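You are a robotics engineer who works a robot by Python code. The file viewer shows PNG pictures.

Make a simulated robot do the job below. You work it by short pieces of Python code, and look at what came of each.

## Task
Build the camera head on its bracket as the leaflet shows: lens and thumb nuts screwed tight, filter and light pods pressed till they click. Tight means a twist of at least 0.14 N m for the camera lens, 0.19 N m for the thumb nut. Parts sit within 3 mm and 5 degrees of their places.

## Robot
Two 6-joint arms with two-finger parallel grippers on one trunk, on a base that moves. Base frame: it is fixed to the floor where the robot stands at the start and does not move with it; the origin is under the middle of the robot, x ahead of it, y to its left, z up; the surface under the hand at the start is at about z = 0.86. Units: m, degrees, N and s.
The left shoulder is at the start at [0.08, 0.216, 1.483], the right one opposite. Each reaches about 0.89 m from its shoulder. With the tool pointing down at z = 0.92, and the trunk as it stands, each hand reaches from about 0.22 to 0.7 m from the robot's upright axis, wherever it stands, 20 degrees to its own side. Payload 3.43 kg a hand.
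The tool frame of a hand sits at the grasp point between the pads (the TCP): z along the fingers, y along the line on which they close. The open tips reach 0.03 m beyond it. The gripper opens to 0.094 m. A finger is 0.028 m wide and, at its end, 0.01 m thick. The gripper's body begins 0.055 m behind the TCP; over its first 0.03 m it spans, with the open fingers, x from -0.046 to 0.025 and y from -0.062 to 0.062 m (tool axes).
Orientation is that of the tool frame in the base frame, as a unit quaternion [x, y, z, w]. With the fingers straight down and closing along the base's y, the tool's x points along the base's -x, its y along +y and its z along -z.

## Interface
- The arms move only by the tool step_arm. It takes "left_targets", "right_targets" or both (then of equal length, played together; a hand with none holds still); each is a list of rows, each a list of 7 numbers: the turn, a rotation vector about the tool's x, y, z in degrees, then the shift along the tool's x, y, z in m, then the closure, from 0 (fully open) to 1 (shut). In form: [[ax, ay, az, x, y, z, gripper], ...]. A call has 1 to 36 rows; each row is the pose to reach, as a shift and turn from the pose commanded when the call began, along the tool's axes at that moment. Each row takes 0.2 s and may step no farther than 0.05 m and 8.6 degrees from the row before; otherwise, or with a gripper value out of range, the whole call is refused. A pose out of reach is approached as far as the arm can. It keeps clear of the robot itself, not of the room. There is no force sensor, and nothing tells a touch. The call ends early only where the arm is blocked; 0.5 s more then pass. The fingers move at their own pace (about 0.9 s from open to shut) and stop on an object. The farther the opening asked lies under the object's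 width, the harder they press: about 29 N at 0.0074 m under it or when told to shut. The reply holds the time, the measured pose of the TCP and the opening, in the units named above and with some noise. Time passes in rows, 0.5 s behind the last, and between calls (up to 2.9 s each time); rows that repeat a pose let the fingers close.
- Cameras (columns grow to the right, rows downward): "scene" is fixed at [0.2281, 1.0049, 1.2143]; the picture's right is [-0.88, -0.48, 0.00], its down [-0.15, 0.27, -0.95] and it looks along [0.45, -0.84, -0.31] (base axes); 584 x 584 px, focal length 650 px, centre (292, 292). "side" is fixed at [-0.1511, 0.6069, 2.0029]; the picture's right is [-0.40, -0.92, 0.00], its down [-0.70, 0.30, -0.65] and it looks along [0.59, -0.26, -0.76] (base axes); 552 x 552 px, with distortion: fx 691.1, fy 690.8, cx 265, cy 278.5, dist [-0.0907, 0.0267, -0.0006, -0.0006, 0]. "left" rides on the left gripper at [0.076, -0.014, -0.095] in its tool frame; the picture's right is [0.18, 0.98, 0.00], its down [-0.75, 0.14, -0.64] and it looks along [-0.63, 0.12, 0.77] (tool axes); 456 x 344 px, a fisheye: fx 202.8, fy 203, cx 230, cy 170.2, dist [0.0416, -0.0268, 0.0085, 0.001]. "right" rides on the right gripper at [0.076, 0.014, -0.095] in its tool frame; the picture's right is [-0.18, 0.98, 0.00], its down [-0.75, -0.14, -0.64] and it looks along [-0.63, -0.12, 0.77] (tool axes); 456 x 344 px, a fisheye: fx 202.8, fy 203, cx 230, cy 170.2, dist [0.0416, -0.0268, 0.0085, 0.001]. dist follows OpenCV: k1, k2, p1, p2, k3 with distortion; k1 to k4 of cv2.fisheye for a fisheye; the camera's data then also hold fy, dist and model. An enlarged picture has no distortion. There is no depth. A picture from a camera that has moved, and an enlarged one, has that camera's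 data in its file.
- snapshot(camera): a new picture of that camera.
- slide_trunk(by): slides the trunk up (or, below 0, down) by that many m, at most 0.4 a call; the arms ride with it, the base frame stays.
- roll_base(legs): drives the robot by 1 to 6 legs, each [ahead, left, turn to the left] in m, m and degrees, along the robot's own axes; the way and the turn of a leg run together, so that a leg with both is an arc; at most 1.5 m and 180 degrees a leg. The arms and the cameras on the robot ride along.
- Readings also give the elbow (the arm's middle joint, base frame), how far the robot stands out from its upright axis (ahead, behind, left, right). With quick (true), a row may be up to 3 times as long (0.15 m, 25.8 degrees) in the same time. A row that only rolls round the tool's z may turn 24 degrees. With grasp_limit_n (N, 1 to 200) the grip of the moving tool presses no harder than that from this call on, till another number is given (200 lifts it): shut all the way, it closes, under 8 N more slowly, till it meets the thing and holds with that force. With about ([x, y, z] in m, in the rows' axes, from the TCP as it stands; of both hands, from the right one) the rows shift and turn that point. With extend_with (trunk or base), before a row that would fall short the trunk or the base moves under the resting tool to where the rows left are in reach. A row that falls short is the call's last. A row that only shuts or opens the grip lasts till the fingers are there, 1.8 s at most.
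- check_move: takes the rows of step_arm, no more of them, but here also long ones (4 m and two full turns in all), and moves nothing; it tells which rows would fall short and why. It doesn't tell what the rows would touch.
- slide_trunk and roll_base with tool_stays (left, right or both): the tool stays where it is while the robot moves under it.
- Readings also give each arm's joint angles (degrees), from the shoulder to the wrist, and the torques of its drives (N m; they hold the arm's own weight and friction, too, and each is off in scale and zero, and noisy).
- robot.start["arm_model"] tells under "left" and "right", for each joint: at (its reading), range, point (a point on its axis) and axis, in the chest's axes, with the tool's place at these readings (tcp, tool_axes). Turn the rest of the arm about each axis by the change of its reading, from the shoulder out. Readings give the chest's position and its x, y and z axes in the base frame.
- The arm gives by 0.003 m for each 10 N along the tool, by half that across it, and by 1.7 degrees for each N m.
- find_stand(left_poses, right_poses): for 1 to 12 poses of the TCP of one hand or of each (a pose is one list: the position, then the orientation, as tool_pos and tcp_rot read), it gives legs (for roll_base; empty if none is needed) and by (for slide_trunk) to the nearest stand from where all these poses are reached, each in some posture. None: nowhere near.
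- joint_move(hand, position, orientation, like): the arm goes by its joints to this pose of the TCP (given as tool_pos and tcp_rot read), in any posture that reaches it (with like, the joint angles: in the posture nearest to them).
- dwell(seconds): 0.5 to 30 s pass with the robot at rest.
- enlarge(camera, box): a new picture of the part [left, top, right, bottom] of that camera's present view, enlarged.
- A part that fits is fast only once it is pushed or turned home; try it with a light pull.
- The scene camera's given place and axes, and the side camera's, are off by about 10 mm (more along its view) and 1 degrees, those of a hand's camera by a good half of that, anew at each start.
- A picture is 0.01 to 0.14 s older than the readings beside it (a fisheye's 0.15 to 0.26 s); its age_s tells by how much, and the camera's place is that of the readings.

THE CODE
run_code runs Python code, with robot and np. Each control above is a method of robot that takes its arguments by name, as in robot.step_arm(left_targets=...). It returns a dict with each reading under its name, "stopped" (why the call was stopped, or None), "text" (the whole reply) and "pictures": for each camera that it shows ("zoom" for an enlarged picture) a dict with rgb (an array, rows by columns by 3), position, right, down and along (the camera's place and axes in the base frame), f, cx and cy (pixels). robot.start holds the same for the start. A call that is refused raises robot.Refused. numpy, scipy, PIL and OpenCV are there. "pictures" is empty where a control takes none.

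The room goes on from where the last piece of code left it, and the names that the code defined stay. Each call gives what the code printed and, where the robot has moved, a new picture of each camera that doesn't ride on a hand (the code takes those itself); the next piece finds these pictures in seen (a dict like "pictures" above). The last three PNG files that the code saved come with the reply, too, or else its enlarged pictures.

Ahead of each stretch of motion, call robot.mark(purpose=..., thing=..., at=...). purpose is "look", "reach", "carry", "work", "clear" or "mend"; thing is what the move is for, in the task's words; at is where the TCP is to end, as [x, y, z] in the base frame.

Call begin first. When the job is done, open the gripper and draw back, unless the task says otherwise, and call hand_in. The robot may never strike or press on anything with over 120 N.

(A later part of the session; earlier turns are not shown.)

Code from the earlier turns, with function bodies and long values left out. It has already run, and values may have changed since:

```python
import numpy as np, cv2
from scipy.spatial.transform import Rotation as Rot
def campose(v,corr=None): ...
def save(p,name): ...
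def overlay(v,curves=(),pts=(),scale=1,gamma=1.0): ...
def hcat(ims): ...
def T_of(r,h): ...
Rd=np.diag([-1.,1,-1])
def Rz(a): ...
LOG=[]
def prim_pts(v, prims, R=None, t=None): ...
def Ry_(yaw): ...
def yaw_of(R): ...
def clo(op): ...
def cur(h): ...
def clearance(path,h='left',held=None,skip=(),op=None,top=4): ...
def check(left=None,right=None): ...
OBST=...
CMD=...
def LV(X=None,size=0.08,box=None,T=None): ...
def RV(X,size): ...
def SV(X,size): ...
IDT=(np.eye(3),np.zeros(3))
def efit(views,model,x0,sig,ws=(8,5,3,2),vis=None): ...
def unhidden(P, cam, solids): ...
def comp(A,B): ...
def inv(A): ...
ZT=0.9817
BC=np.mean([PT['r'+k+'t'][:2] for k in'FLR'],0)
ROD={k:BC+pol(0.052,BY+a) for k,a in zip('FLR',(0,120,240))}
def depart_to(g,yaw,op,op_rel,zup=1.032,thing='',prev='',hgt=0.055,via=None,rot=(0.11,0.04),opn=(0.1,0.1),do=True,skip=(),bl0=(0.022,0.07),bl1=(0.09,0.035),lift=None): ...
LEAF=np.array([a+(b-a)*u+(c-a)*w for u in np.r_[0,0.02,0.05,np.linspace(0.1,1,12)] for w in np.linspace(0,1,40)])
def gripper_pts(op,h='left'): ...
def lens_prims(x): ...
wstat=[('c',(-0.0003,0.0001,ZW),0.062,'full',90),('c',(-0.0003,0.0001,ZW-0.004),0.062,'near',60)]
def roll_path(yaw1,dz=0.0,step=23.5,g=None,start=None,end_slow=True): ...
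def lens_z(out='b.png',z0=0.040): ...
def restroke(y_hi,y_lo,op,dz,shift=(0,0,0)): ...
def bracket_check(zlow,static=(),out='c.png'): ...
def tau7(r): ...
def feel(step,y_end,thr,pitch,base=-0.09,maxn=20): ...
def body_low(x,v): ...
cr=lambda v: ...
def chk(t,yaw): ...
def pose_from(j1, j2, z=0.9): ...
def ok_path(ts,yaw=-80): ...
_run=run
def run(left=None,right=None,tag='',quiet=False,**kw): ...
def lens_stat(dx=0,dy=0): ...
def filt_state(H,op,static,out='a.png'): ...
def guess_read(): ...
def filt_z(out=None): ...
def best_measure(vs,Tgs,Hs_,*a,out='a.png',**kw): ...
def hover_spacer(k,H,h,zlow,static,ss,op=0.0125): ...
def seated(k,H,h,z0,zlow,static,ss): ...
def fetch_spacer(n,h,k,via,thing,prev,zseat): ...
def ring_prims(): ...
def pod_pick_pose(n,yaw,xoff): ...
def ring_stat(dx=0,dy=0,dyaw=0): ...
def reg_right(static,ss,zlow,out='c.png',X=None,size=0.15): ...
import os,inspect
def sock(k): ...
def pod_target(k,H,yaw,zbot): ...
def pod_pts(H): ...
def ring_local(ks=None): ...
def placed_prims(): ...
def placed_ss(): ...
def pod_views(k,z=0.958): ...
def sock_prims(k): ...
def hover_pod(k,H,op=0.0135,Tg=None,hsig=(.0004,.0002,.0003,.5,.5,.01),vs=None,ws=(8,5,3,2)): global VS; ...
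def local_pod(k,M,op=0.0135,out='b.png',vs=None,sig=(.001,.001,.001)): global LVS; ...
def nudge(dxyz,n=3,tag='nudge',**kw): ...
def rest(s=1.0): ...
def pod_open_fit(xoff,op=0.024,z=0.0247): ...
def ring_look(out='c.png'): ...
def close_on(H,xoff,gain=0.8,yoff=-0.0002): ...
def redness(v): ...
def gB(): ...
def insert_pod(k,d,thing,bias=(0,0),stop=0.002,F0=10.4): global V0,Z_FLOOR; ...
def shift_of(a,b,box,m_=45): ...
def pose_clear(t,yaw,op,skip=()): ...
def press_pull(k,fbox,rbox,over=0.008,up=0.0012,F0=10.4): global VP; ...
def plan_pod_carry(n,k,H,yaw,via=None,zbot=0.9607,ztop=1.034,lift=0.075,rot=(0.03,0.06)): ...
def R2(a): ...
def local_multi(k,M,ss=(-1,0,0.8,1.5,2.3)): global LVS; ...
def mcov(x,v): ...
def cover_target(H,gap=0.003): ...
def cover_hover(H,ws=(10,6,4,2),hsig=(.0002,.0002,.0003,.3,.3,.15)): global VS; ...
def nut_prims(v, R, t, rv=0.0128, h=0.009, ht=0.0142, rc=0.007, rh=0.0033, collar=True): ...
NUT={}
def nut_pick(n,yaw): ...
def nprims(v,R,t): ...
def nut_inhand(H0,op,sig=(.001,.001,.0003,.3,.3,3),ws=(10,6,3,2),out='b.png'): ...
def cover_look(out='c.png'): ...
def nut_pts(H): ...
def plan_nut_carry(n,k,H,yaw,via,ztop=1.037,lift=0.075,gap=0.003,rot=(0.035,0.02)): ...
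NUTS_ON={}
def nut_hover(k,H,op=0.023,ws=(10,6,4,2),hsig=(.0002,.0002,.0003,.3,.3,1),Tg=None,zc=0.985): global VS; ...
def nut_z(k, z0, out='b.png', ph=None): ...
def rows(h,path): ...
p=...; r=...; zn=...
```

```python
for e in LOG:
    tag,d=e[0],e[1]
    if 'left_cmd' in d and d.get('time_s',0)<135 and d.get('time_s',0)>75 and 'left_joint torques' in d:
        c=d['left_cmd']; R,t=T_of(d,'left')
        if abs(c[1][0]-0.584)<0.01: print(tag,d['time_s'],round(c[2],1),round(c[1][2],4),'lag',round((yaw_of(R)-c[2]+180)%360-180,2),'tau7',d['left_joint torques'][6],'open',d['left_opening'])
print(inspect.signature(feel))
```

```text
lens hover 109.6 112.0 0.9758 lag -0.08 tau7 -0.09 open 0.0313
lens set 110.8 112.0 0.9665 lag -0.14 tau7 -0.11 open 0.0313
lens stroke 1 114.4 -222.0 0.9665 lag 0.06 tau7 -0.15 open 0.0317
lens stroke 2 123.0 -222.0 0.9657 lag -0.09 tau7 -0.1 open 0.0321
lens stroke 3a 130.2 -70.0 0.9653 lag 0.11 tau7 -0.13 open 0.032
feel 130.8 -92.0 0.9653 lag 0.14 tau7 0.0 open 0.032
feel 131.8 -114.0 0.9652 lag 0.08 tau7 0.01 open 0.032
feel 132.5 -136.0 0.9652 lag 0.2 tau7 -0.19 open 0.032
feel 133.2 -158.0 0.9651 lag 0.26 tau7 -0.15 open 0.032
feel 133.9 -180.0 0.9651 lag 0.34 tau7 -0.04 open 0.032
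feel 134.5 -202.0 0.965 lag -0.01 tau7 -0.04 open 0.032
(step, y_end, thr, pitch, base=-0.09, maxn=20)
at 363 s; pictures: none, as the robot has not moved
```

```python
for e in LOG:
    tag,d=e[0],e[1]
    if 'left_cmd' in d and 134<d.get('time_s',0)<150 and 'left_joint torques' in d:
        c=d['left_cmd']; R,t=T_of(d,'left')
        print(tag,d['time_s'],round(c[2],1),round(c[1][2],4),'lag',round((yaw_of(R)-c[2]+180)%360-180,2),'tau7',d['left_joint torques'][6],'open',d['left_opening'])
```

```text
feel 134.5 -202.0 0.965 lag -0.01 tau7 -0.04 open 0.032
feel 135.1 -224.0 0.965 lag -0.05 tau7 -0.08 open 0.032
lens regrip 139.3 -70.0 0.965 lag 0.2 tau7 -0.06 open 0.032
feel 139.9 -85.0 0.965 lag 0.11 tau7 -0.13 open 0.032
feel 140.4 -100.0 0.9649 lag 0.02 tau7 -0.11 open 0.032
feel 141.0 -115.0 0.9649 lag -0.16 tau7 -0.1 open 0.032
feel 141.6 -133.0 0.9649 lag 0.03 tau7 -0.3 open 0.032
feel 142.2 -139.0 0.9648 lag 0.47 tau7 -0.22 open 0.032
feel 142.7 -145.0 0.9648 lag 0.38 tau7 -0.33 open 0.032
feel 143.3 -151.0 0.9648 lag 0.29 tau7 -0.36 open 0.032
feel 143.7 -158.0 0.9648 lag 0.84 tau7 -0.35 open 0.0319
release 144.5 -158.0 0.9648 lag 0.26 tau7 -0.13 open 0.0468
to filter 148.4 -94.3 0.8974 lag -0.81 tau7 -0.02 open 0.0468
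at 363 s; pictures: none, as the robot has not moved
```

```python
def twist_step(step,tag='feel'):
    R,t,y,g=cur('left'); r=run([(Rz(-step)@R,t+[0,0,-0.001*step/360],y-step,g)],tag=tag,quiet=True)
    Rm,tm=T_of(r,'left'); print('yaw',round(y-step,1),'tau7',tau7(r),'lag',round((yaw_of(Rm)-(y-step)+180)%360-180,2),'open',r['left_opening'],'tau',r['left_joint torques']); return r
p=restroke(122,-118,0.031,-0.00067)
r=run(p,tag='stroke 4',grasp_limit_n=24); zn=nut_z('F',zn-0.0006)
while tau7(r)>-0.22 and CMD['left']['yaw']>-205: r=twist_step(22.5)
zn=nut_z('F',zn-0.0002)
```

```text
[stroke 4] left t=370.5 n=30 cmd [ 0.6361 -0.0303  1.0028] -118.0 read-cmd mm [-0.3 -1.5  2.6] deg [0.14 0.22 0.52] open 0.024 q [-40.6, 35.8, 0.0, 56.9, 0.0, -92.9, -73.9] tau [0.34, 17.42, -0.64, 9.27, -0.48, 0.61, -0.32] trunk [-0.836, 0.004]
nut top 983.94  foot over cover 0.54  lateral 0.06 0.72 [29]
nut top 983.93  foot over cover 0.53  lateral 0.06 0.68 [31]
at 370 s; pictures: scene, side, b.png
```

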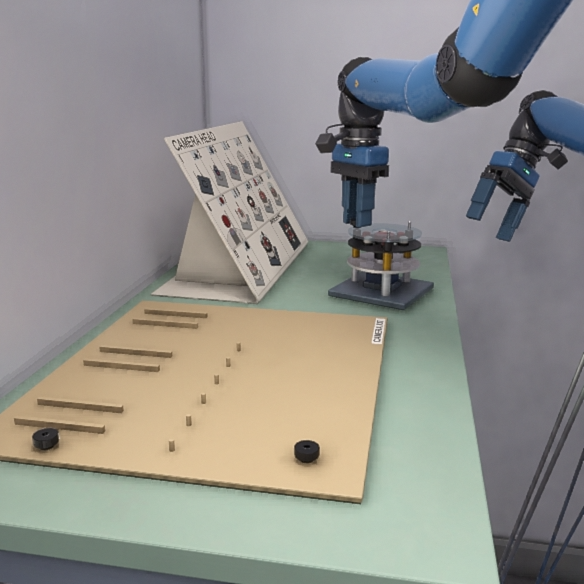

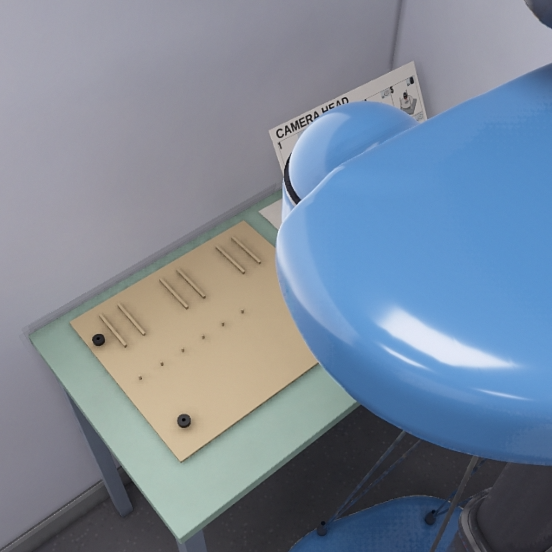

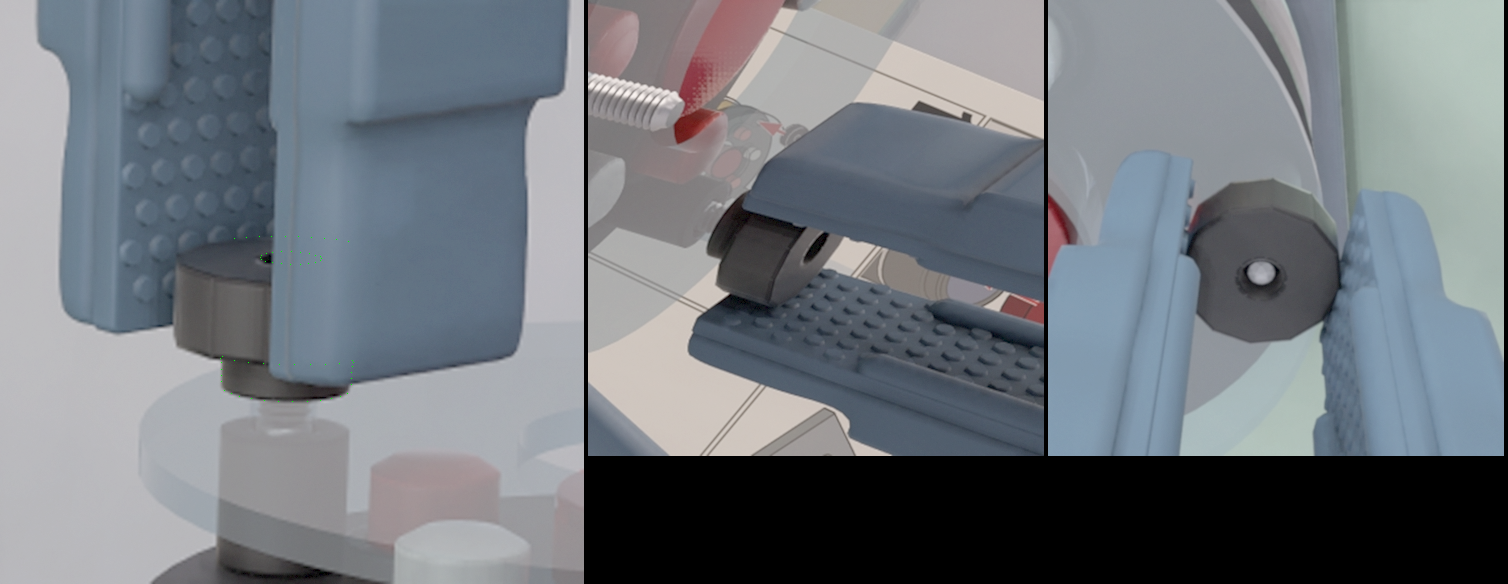

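```python
def nut_phase(op=0.024,out='b.png',z=0.021):
    v=LV(box=[180,85,280,185],T=IDT); best=None
    for ph in range(0,30,5):
        H0=(Rd.T@Rz(ph),np.array([0,-0.0002,z])); pr=nprims(v,*H0)
        Hf=lambda x:(H0[0]@Rz(x[3]),H0[1]+x[:3])
        m=lambda x,v:prim_pts(v,pr,*Hf(x))
        vis=lambda x,v:unhidden(m(x,v)[0],campose(v)[1],[('g',IDT,op)])
        x,q=efit([v],m,np.zeros(4),[.001,.0006,.001,4],ws=(8,5,3,2),vis=vis)
        sc=q['inl']-q['med']
        if best is None or sc>best[0]: best=(sc,x.copy(),q,(ph+x[3])%30,Hf(x),m(x,v)[0][v['_vis']])
    _,x,q,ph,H,P=best; print('   nut phase in hand',round(ph,1),'(15 = flats)',(H[1]*1000).round(2),q['inl'],q['med'])
    if out: save(overlay(v,[P],gamma=0.5),out)
    return ph
nut_phase()
R,t,y,g_=cur('left'); r=run([(Rz(-3)@R,t,y-3,1.0)],tag='tighten',grasp_limit_n=200); nut_phase(out='c.png')
for i in range(2):
    if tau7(r)<-0.42: break
    r=twist_step(5); nut_phase(out='c.png')
```

```text
nut phase in hand 2.0 (15 = flats) [-0.11 -0.26 22.55] 0.87 0.41
[tighten] left t=370.9 n=1 cmd [ 0.6361 -0.0303  1.0028] -121.0 read-cmd mm [ 0.  -1.   2.6] deg [0.09 0.31 0.75] open 0.024 q [-40.5, 35.8, 0.0, 57.0, 0.1, -93.0, -76.8] tau [0.92, 18.16, -0.46, 9.77, -0.54, 0.58, -0.37] trunk [-0.836, 0.004]
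   nut phase in hand 8.6 (15 = flats) [-0.59 -0.18 22.52] 0.87 0.4
yaw -126.0 tau7 -0.2 lag 0.36 open 0.024 tau [-1.07, 17.59, -0.49, 9.66, 0.17, 0.75, -0.2]
   nut phase in hand 16.8 (15 = flats) [-1.2  -0.23 22.43] 0.92 0.4
yaw -131.0 tau7 -0.24 lag 0.44 open 0.0239 tau [-0.86, 17.25, -0.68, 9.25, -0.22, 0.42, -0.24]
   nut phase in hand 21.0 (15 = flats) [-0.29 -0.31 22.41] 0.83 0.41
at 373 s; pictures: scene, side, b.png, c.png
```

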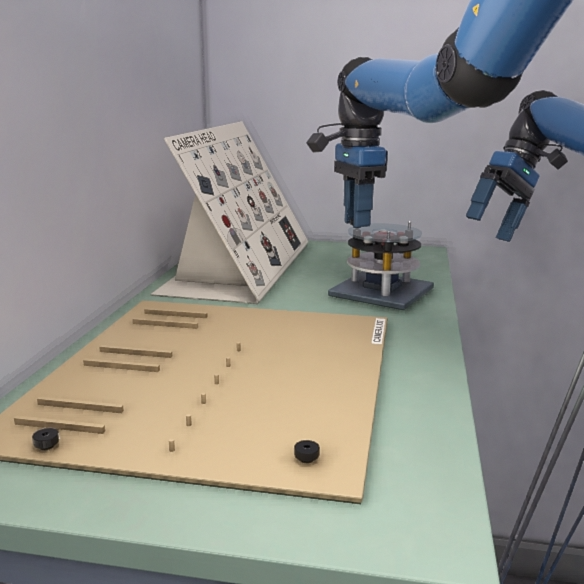

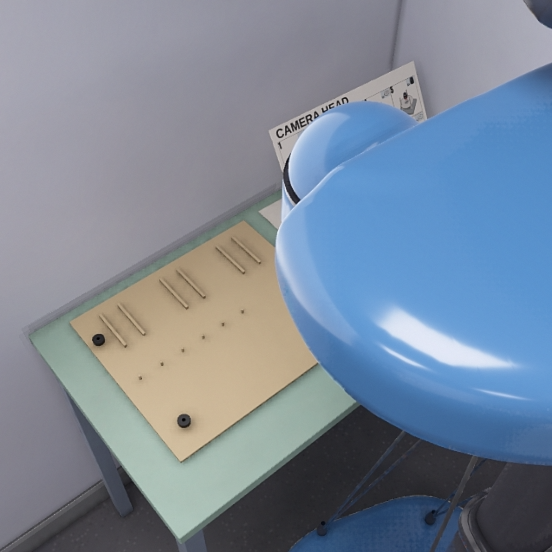

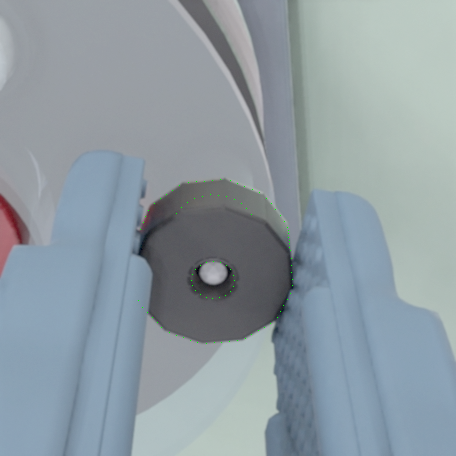

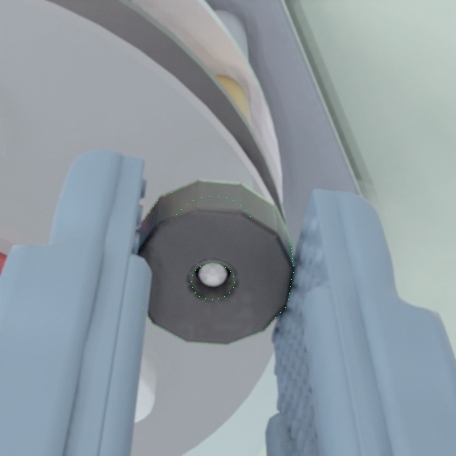

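```python
R,t,y,g_=cur('left')
r=run([(R,t,y,clo(0.030)),(Rz(5)@R,t,y+5,clo(0.030)),(Rz(5)@R,t,y+5,1.0)],tag='regrip flats'); nut_phase()
for i in range(3):
    r=twist_step(3.5); ph=nut_phase(out='c.png')
    if tau7(r)<-0.45: break
```

```text
[regrip flats] left t=374.7 n=3 cmd [ 0.6361 -0.0303  1.0028] -126.0 read-cmd mm [ 0.5 -2.1  1.2] deg [ 0.1   0.31 -0.36] open 0.024 q [-40.6, 35.9, 0.0, 56.5, 0.1, -92.7, -82.7] tau [-0.35, 18.51, -0.47, 11.43, -0.22, 0.72, -0.12] trunk [-0.836, 0.004]
   nut phase in hand 17.3 (15 = flats) [-0.44 -0.19 21.21] 0.89 0.35
yaw -129.5 tau7 -0.2 lag 0.32 open 0.024 tau [-0.07, 19.21, -0.64, 11.2, -0.09, 0.39, -0.2]
   nut phase in hand 18.8 (15 = flats) [-0.36 -0.2  21.13] 0.87 0.4
yaw -133.0 tau7 -0.24 lag 0.54 open 0.0238 tau [-0.38, 18.47, -0.56, 10.41, -0.18, 0.29, -0.24]
   nut phase in hand 20.9 (15 = flats) [-0.31 -0.21 21.14] 0.84 0.38
yaw -136.5 tau7 -0.11 lag 0.19 open 0.0234 tau [1.38, 20.26, -0.67, 11.61, -0.61, 0.81, -0.11]
   nut phase in hand 24.7 (15 = flats) [-0.34 -0.22 21.17] 0.8 0.38
at 376 s; pictures: scene, side, b.png, c.png
```

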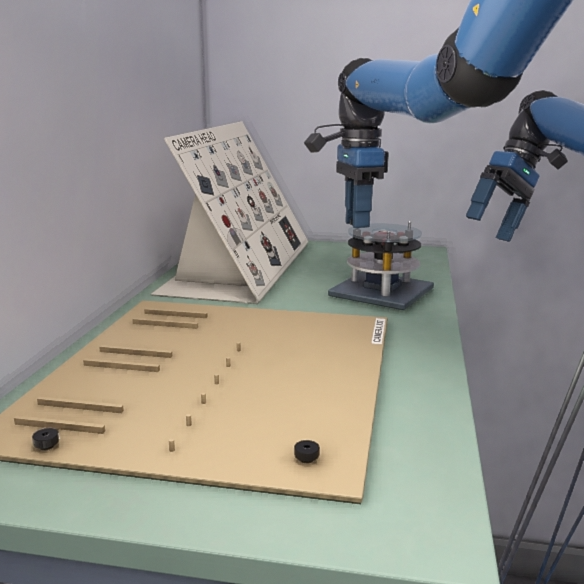

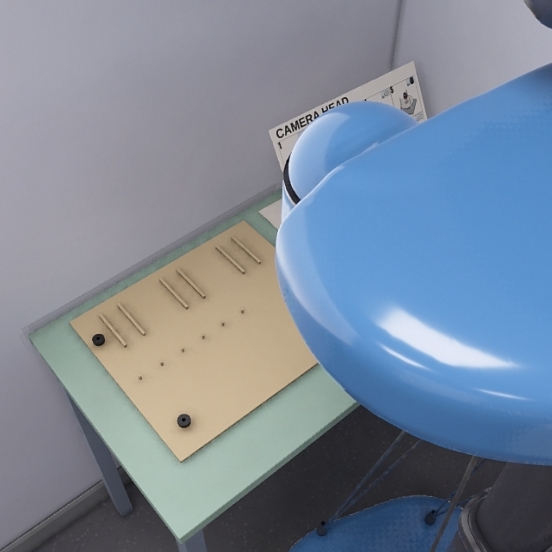

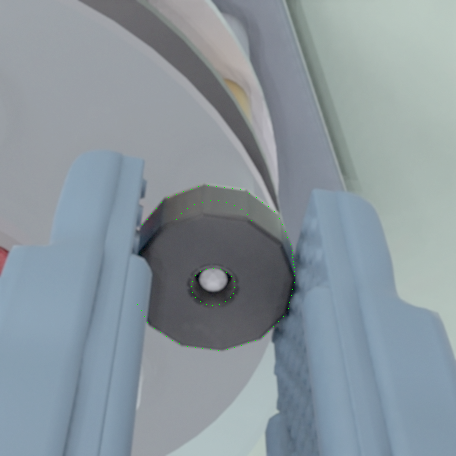

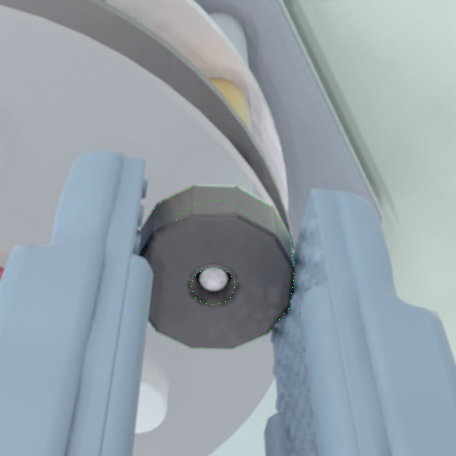

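```python
vb0=SV(np.r_[BC[:2],0.92],0.2)
for i in range(5):
    r=twist_step(3.5); ph=nut_phase(out='c.png')
    if tau7(r)<-0.42: break
vb1=SV(np.r_[BC[:2],0.92],0.2); print(shift_of(vb0,vb1,(60,400,250,520)),shift_of(vb0,vb1,(350,400,540,540)))
bracket_check([ZT,0.9692,0.9692],static=wstat,out='b.png')
```

```text
yaw -140.0 tau7 -0.12 lag -0.12 open 0.023 tau [0.51, 19.64, -0.56, 12.26, -0.3, 1.0, -0.12]
   nut phase in hand 28.5 (15 = flats) [-0.35 -0.15 21.22] 0.88 0.4
yaw -143.5 tau7 -0.03 lag 0.22 open 0.0226 tau [-0.55, 19.28, -0.6, 12.32, -0.18, 0.97, -0.03]
   nut phase in hand 0.9 (15 = flats) [-0.57 -0.14 21.26] 0.87 0.46
yaw -147.0 tau7 -0.35 lag 0.35 open 0.0225 tau [-1.94, 19.91, -0.45, 11.48, -0.1, 0.71, -0.35]
   nut phase in hand 4.2 (15 = flats) [-0.4  -0.14 21.14] 0.89 0.33
yaw -150.5 tau7 -0.54 lag 1.13 open 0.0223 tau [-1.07, 19.98, -0.53, 11.87, -0.14, 0.9, -0.54]
   nut phase in hand 7.3 (15 = flats) [-0.52 -0.25 21.31] 0.9 0.33
(array([-0., -0.]), 1.0) (array([0., 0.]), 1.0)
fit 0.93 0.27 [175, 144] | tool-cmd mm [ 0.39 -0.89  1.68] deg [0. 0. 0.] sd [1.5 1.5 1.5] | right [-0.18 -0.1  -0.1 ] | bracket [ 0.01 -0.35] -0.03
at 378 s; pictures: scene, side, c.png, b.png
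```

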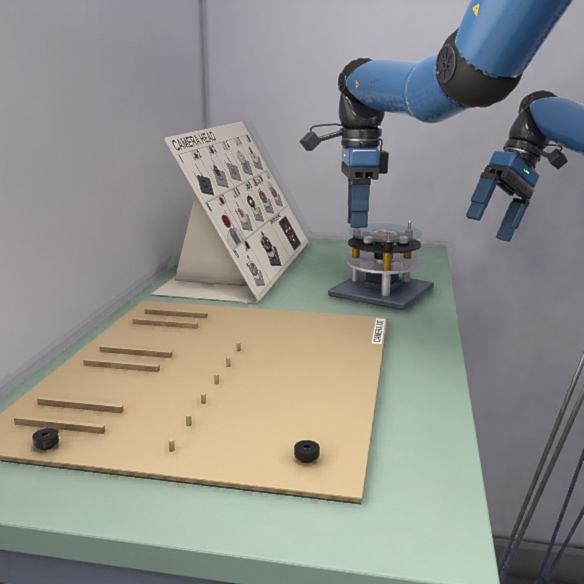

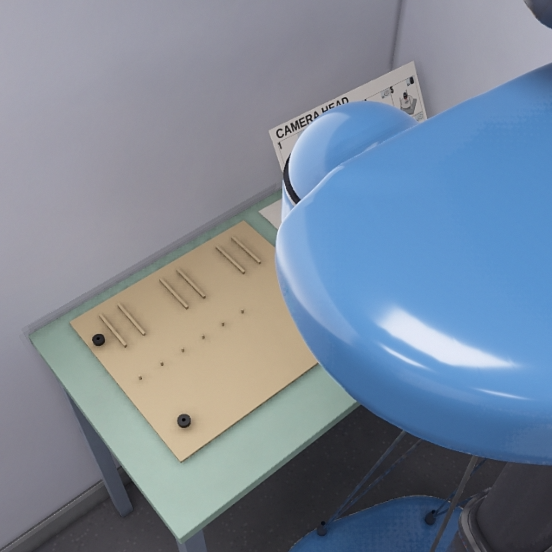

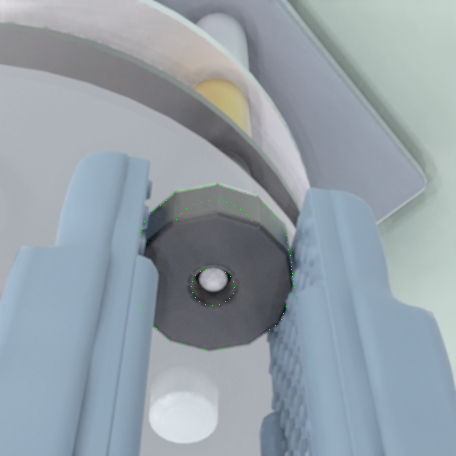

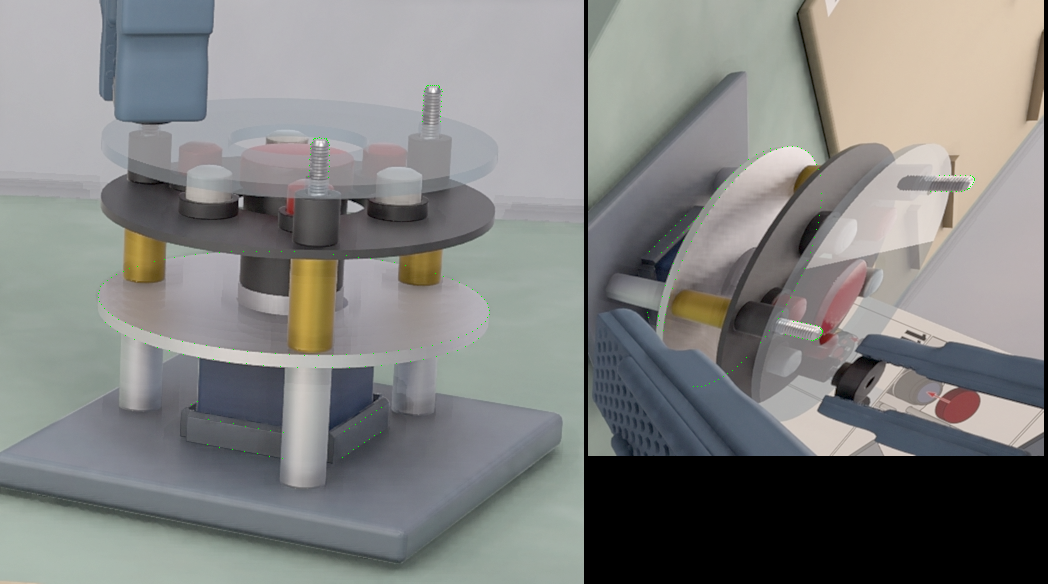

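```python
NUTS_ON['F']=0.9839; OBST['nutF']=(*ROD['F'][:2],0.013,0.9839)
yaw=-54.4; g,tt=nut_pick('nL',yaw)
kw=dict(thing='thumb nut',prev='thumb nut',skip=('nutF',),bl0=(0.016,0.06),zup=1.035,rot=(0.06,0.04),opn=(0.1,0.1))
p=depart_to(g,yaw,0.034,0.031,do=False,**kw)
print(clearance(p,skip=('nutF','coverset'),top=8),check(p))
print(min(np.linalg.norm((gripper_pts(0.034)@q[0].T+q[1])[:,None]-LEAF[None],axis=2).min() for q in p))
for q in p: print(q[1].round(4),round(q[2],1),round(0.094*(1-q[3]),4))
```

```text
24 [('hand:nL', np.float64(3.8), 20), ('hand:coverset', np.float64(5.7), 0), ('hand:p0', np.float64(9.7), 0), ('hand:bar0_16', np.float64(9.9), 21), ('hand:bar0_15', np.float64(10.6), 21)] j4 min 34 j6 min -104.0 j7 -113..-79
[('hand:rodF', np.float64(0.4), 0), ('hand:nL', np.float64(3.8), 20), ('hand:slF', np.float64(9.7), 0), ('hand:p0', np.float64(9.7), 0), ('hand:bar0_16', np.float64(9.9), 21), ('hand:bar0_15', np.float64(10.6), 21), ('hand:bar0_17', np.float64(10.7), 21), ('hand:bar0_14', np.float64(12.1), 21)] every row is in reach
0.11312771712756348
[ 0.6361 -0.0303  1.0113] -150.5 0.031
[ 0.6365 -0.0267  1.0254] -150.5 0.031
[ 0.6388 -0.0049  1.03  ] -150.5 0.031
[0.6427 0.0307 1.0276] -150.1 0.031
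[0.6471 0.0712 1.0226] -147.7 0.031
[0.6516 0.1117 1.0177] -142.9 0.0311
[0.6559 0.152  1.0128] -135.9 0.0313
[0.66   0.1887 1.0083] -128.0 0.0316
[0.6639 0.2254 1.0038] -120.2 0.0319
[0.6679 0.262  0.9994] -112.4 0.0322
[0.6719 0.2986 0.9949] -104.6 0.0325
[0.6759 0.3353 0.9904] -96.8 0.0328
[0.6799 0.3719 0.986 ] -89.0 0.0331
[0.6839 0.4085 0.9815] -81.1 0.0334
[0.6879 0.4452 0.977 ] -73.3 0.0337
[0.6921 0.4835 0.9723] -65.6 0.0339
[0.6965 0.524  0.9674] -59.5 0.034
[0.7009 0.5641 0.9599] -55.8 0.034
[0.7045 0.5972 0.9456] -54.5 0.034
[0.706  0.6107 0.9251] -54.4 0.034
[0.706  0.6109 0.91  ] -54.4 0.034
[0.706  0.6109 0.9041] -54.4 0.034
[0.706  0.6109 0.9022] -54.4 0.034
[0.706  0.6109 0.9018] -54.4 0.034
at 378 s; pictures: scene, side
```

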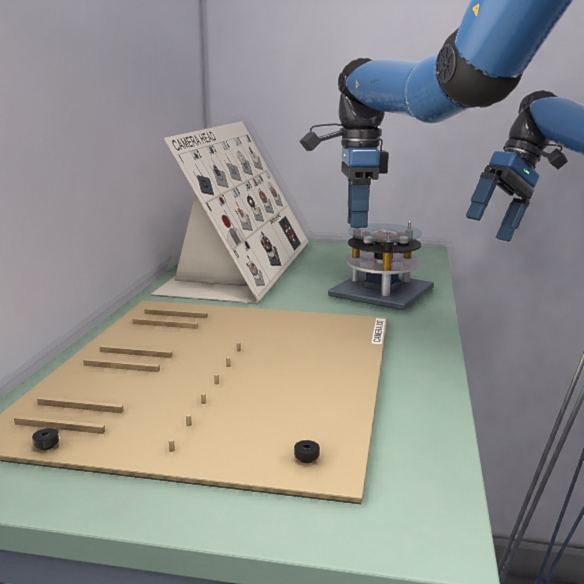

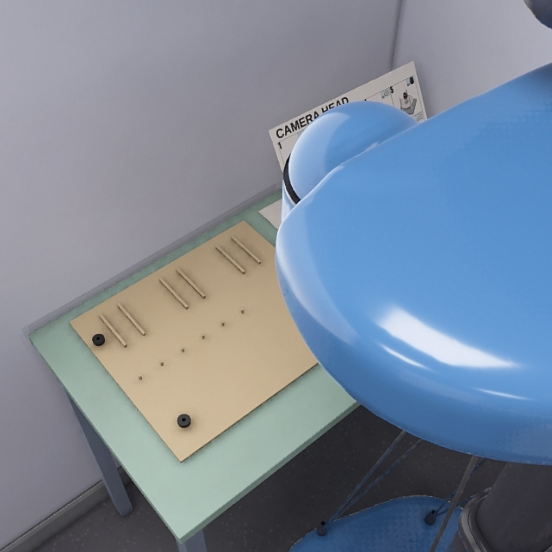

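```python
depart_to(g,yaw,0.034,0.031,**kw); rest(0.5)
Hn=nut_inhand(comp(inv((Ry_(yaw),tt)),(Rz(NUT['nL'][3]),np.r_[NUT['nL'][:2],0.8815])),0.034,sig=(.0015,.0015,.0004,.3,.3,3),ws=(14,10,6,3,2))
save(hcat([overlay(SV(np.r_[ROD['F'][:2],0.975],0.05),gamma=0.55),overlay(RV(np.r_[ROD['F'][:2],0.975],0.05),gamma=0.55)]),'c.png')
```

```text
24 [('hand:nL', np.float64(3.8), 20), ('hand:coverset', np.float64(5.7), 0), ('hand:p0', np.float64(9.7), 0), ('hand:bar0_16', np.float64(9.9), 21), ('hand:bar0_15', np.float64(10.6), 21)] j4 min 34 j6 min -104.0 j7 -113..-79
[to thumb nut] left t=384.1 n=24 cmd [0.706  0.6109 0.9018] -54.4 read-cmd mm [-0.5 -1.6  1.8] deg [-0.15 -0.05  0.04] open 0.0344 q [31.1, 36.7, 0.0, 36.5, 0.1, -73.1, -82.5] tau [-0.53, 17.41, -0.47, 9.78, -0.13, 0.06, -0.09] trunk [-0.836, 0.004]
rest: read-cmd [-1.  -1.9  1.8] tau [-0.72, 17.32, -0.55, 9.41, -0.11, 0.09, -0.07] open 0.0344
nut in hand [ 0.97  0.17 21.57] d [ 0.03  0.14 -0.74] flat off -0.7 0.88 0.39 [96]
at 385 s; pictures: scene, side, b.png, c.png
```

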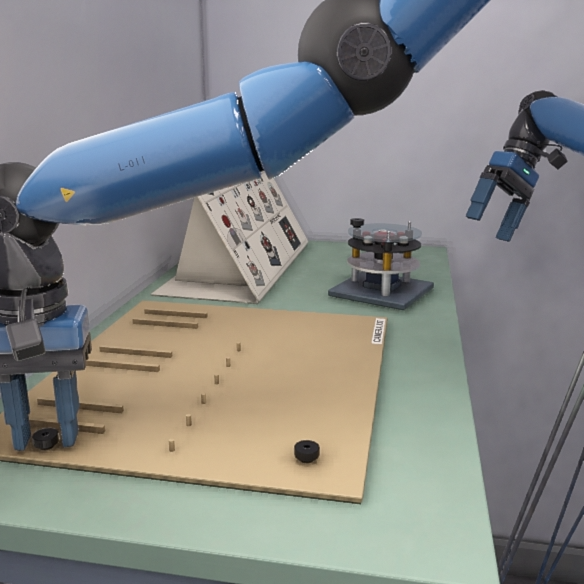

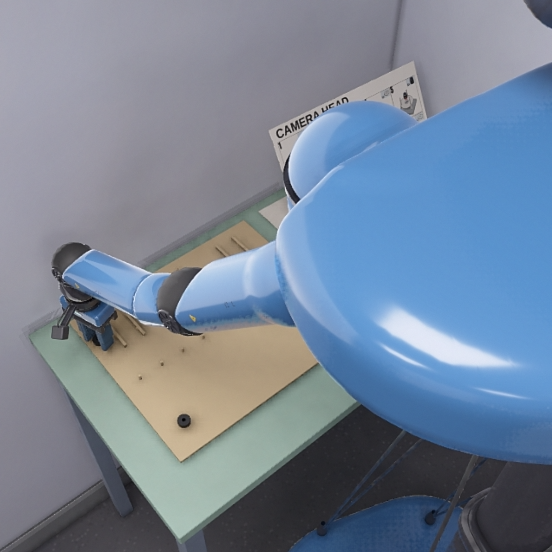

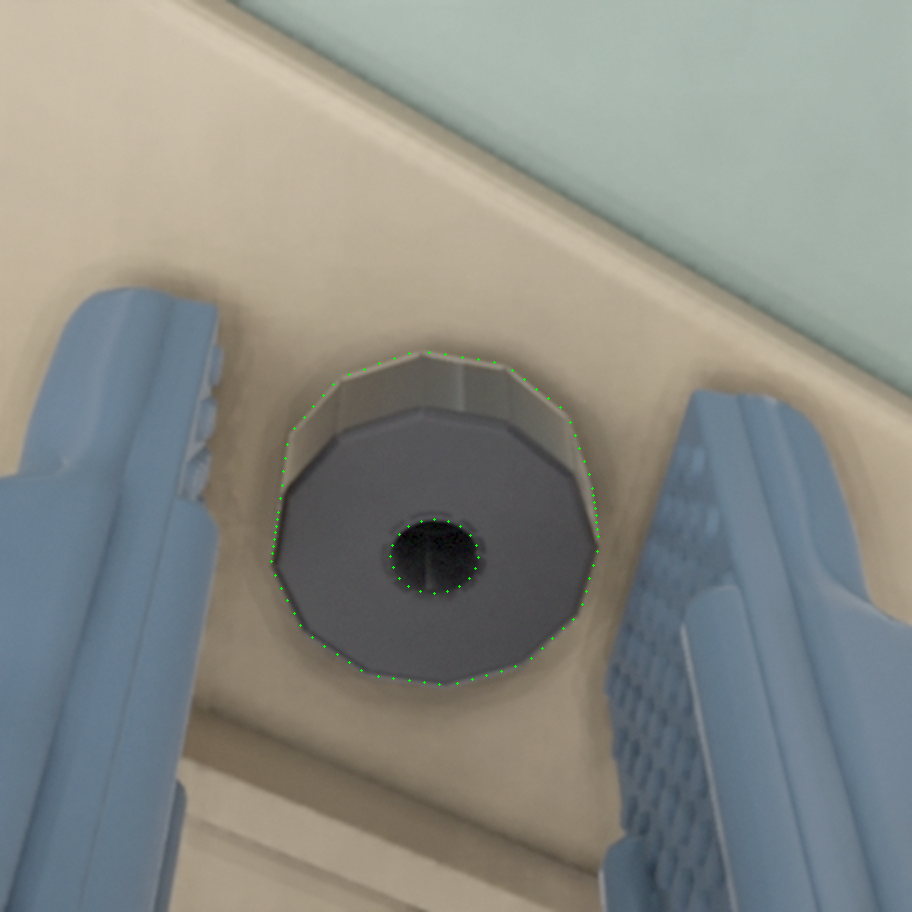

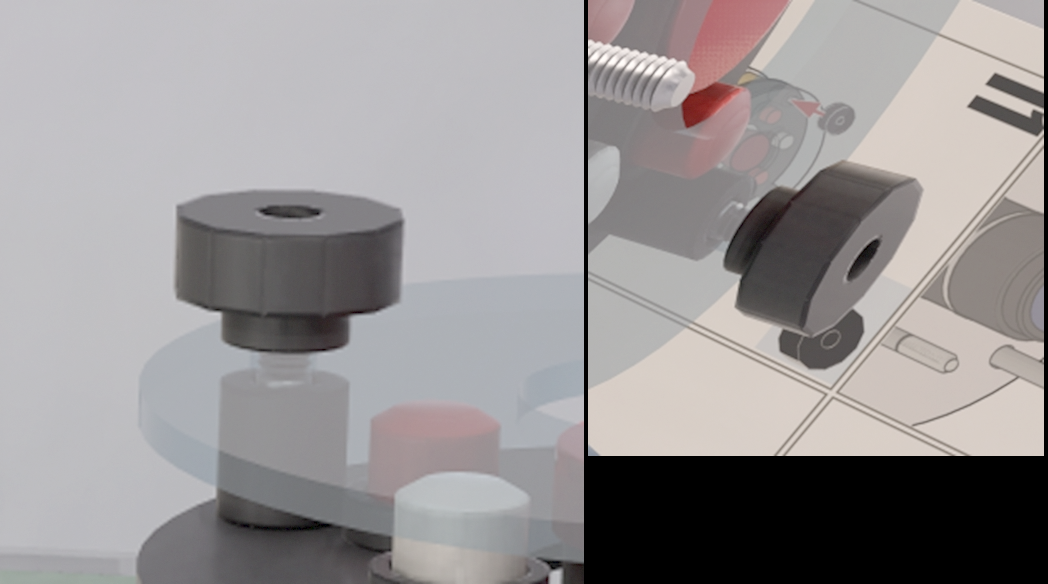

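```python
R,t,y,g_=cur('left'); dd=R@np.array([0.0007,0.0002,0.0003])
run([(R,t+dd,y,clo(0.0295)),(R,t+dd,y,1.0)],tag='close')
ph=nut_phase()
Hn=nut_inhand((Rd.T@Rz(ph),np.array([0.0002,-0.0002,0.0212])),0.023,sig=(.0008,.0005,.0004,.3,.3,2))
EB=np.array([0.0001,-0.001,0.0018])
path,tt,cl=plan_nut_carry('nL','R',Hn,112,[0.60,0.14,1.037])
print(min(np.linalg.norm((gripper_pts(0.024)@q[0].T+q[1])[:,None]-LEAF[None],axis=2).min() for q in path))
```

```text
[close] left t=385.6 n=2 cmd [0.7057 0.6116 0.9015] -54.4 read-cmd mm [ 0.2 -2.2  1.8] deg [-0.15 -0.05  0.04] open 0.023 q [31.2, 36.6, 0.0, 36.7, 0.1, -73.3, -82.6] tau [-0.77, 16.97, -0.39, 9.45, -0.11, 0.11, -0.07] trunk [-0.836, 0.004]
   nut phase in hand 14.4 (15 = flats) [-1.22 -0.14 22.61] 0.81 0.41
nut in hand [-0.42 -0.22 21.48] d [ 0.04  0.09 -0.33] flat off 0.3 0.62 0.56 [73]
32 [ 0.555  -0.0697  1.0186] [('held:rodR', np.float64(3.2), 31), ('hand:rodR', np.float64(11.4), 31), ('hand:bar0_15', np.float64(12.2), 0), ('hand:bar0_14', np.float64(12.8), 0), ('hand:bar0_16', np.float64(12.9), 0), ('held:coverset', np.float64(13.7), 31)] every row is in reach j4 min 37 j6 min -110.8 j7 -83..165
0.1732554525794704
at 386 s; pictures: scene, side, b.png
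```

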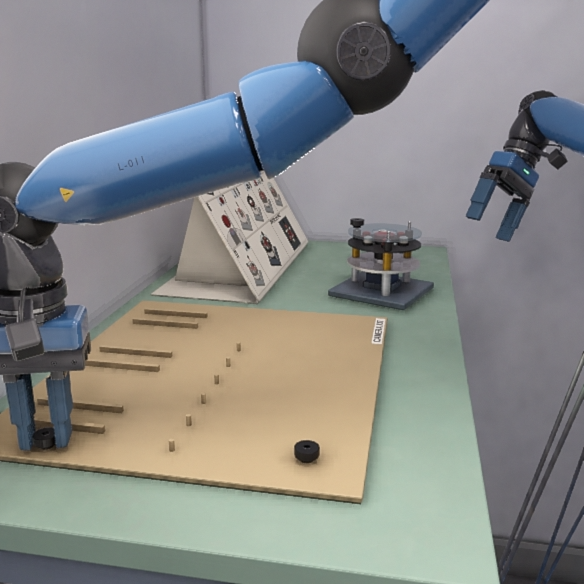

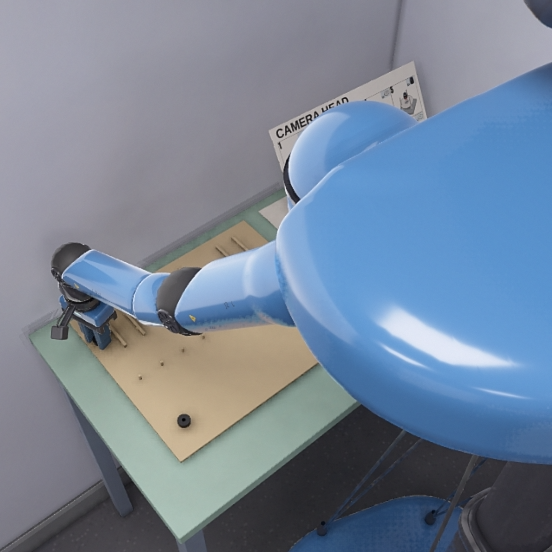

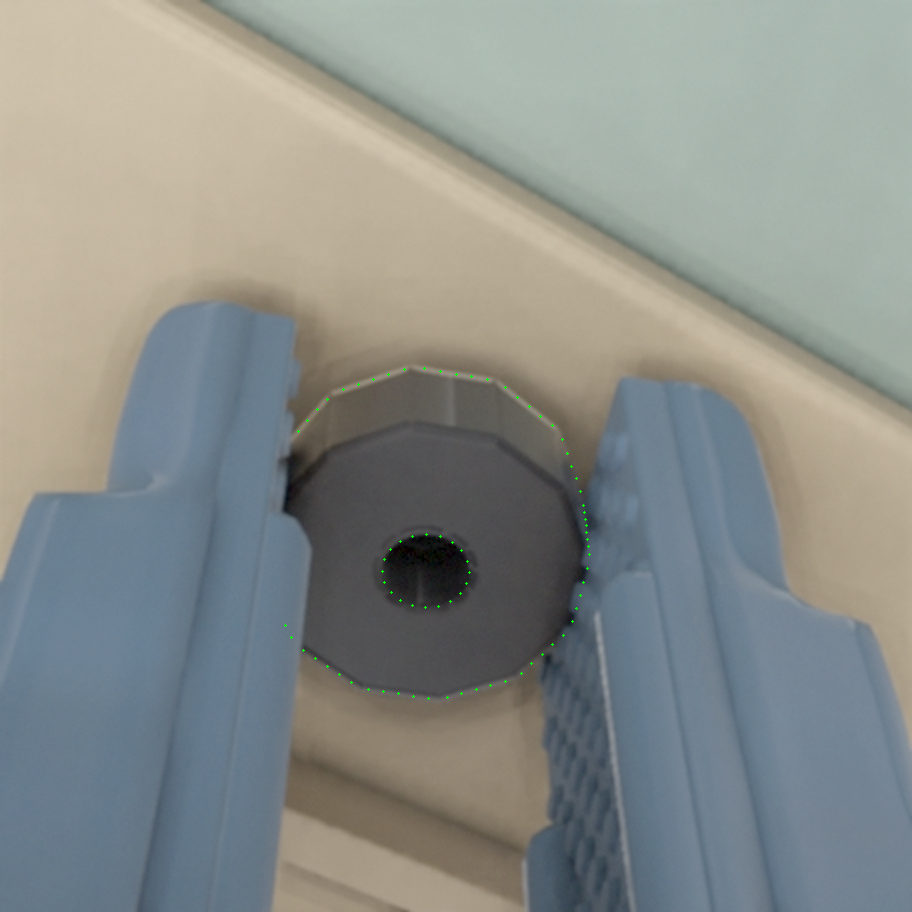

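```python
robot.mark(purpose='carry',thing='thumb nut',at=(tt-[0,0,0.012]).tolist())
run(path,tag='carry nL'); rest(0.7)
M=nut_hover('R',Hn,hsig=(.0004,.0003,.0004,.4,.4,4))
```

```text
[carry nL] left t=392.3 n=32 cmd [ 0.555  -0.0697  1.0186] 112.0 read-cmd mm [-0.8 -1.8  2. ] deg [ 0.13 -0.22  0.02] open 0.023 q [-49.9, 30.5, 0.0, 68.6, -0.3, -99.1, 164.9] tau [-0.44, 16.26, -0.53, 10.74, -0.12, 0.21, -0.07] trunk [-0.836, 0.004]
rest: read-cmd [-0.8 -1.7  2. ] tau [-0.73, 16.68, -0.55, 10.64, -0.07, 0.13, -0.1] open 0.023
fit 0.81 0.44 [139, 159, 154, 267, 465, 319] | tool-cmd mm [ 0.25 -1.92  1.34] deg [ 0.15 -0.01  0.21] sd [0.11 0.13 0.16] | right [ 0.04  0.17 -0.03] | bracket [0.09 0.03] -0.01
   held in tool [-0.55 -0.29 21.4 ] d [0.25 0.06 0.95] | world [555.29 -70.98 998.52] tilt [ 0.11 -0.34] yaw 126.0
   nut foot - rod tip [ 0.15 -0.71  2.62]
at 393 s; pictures: scene, side, a.png
```

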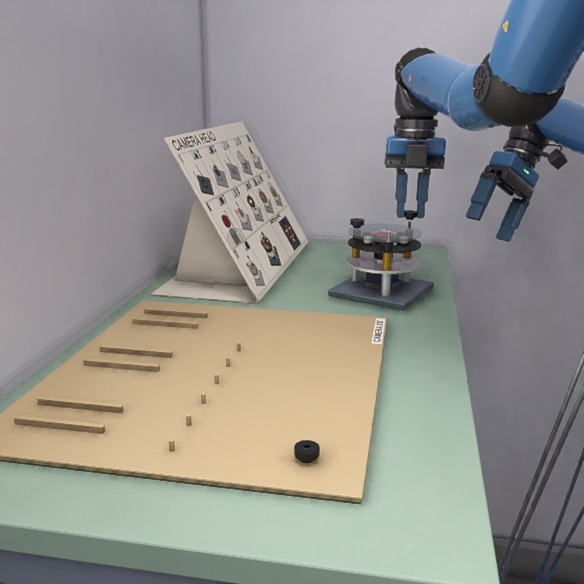

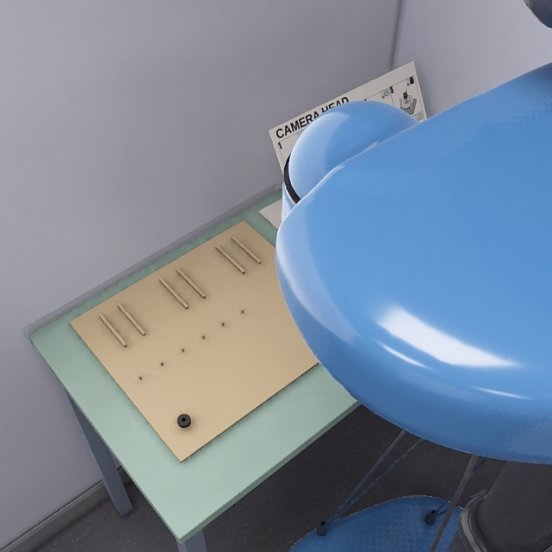

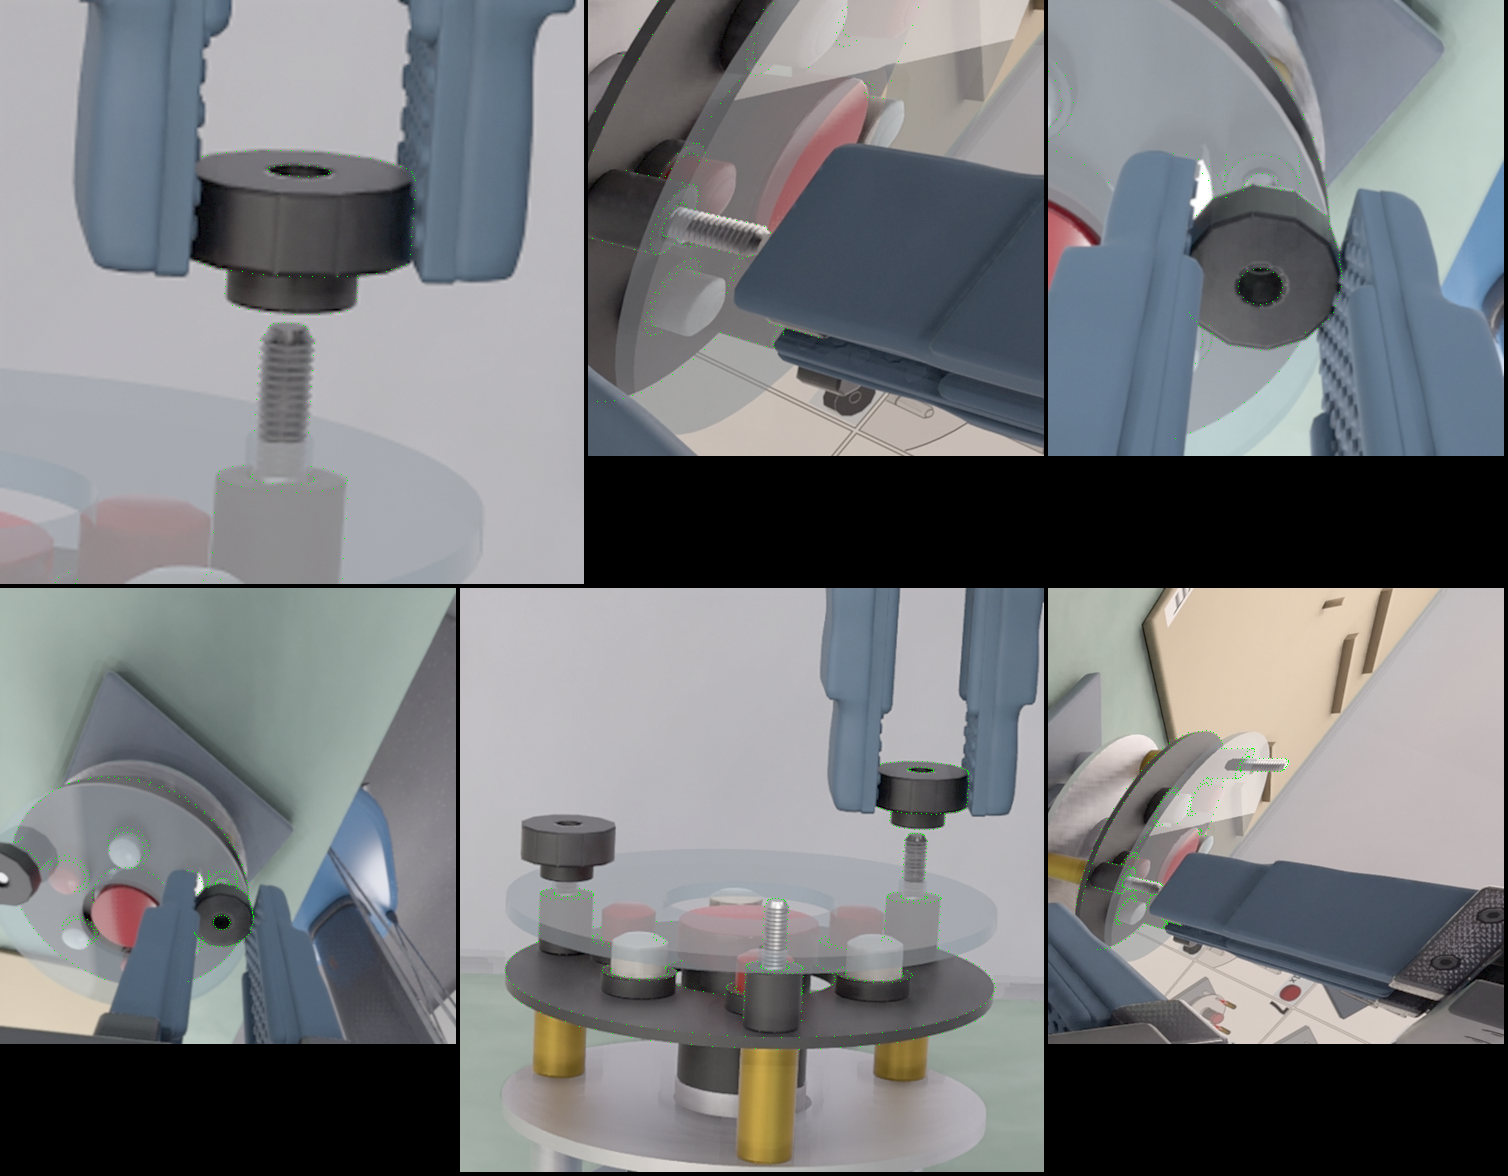

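```python
def nut_down(k,d,gain=0.7,over=0.001):
    robot.mark(purpose='work',thing='thumb nut',at=[*ROD[k][:2],0.9839+0.021])
    R,t,y,g_=cur('left'); dxy=np.r_[-gain*d[:2],0]; D=d[2]+0.00884+over
    path=[(R,t+dxy*a+[0,0,-D*u],y,g_) for a,u in[(0.6,0.015),(1,0.07),(1,0.17),(1,0.3),(1,0.47),(1,0.66),(1,0.83),(1,0.95),(1,1)]]
    r=run(path,tag='nut on'); print('F',round((10.5-r['left_joint torques'][3])/0.315,1)); return r
r=nut_down('R',M['d']); zn=nut_z('R',0.987)
p=roll_path(-203,dz=-0.0007); print(check(p))
```

```text
[nut on] left t=395.1 n=9 cmd [ 0.5549 -0.0692  1.0061] 112.0 read-cmd mm [-0.1 -1.7  2.8] deg [ 0.06 -0.32 -0.24] open 0.0224 q [-49.8, 30.5, 0.0, 66.6, -0.3, -97.1, 164.5] tau [-0.9, 15.84, -0.45, 9.07, -0.2, 0.77, 0.08] trunk [-0.836, 0.004]
F 4.5
nut top 987.03  foot over cover 3.63  lateral 0.02 0.75 [60]
every row is in reach
at 395 s; pictures: scene, side, b.png
```

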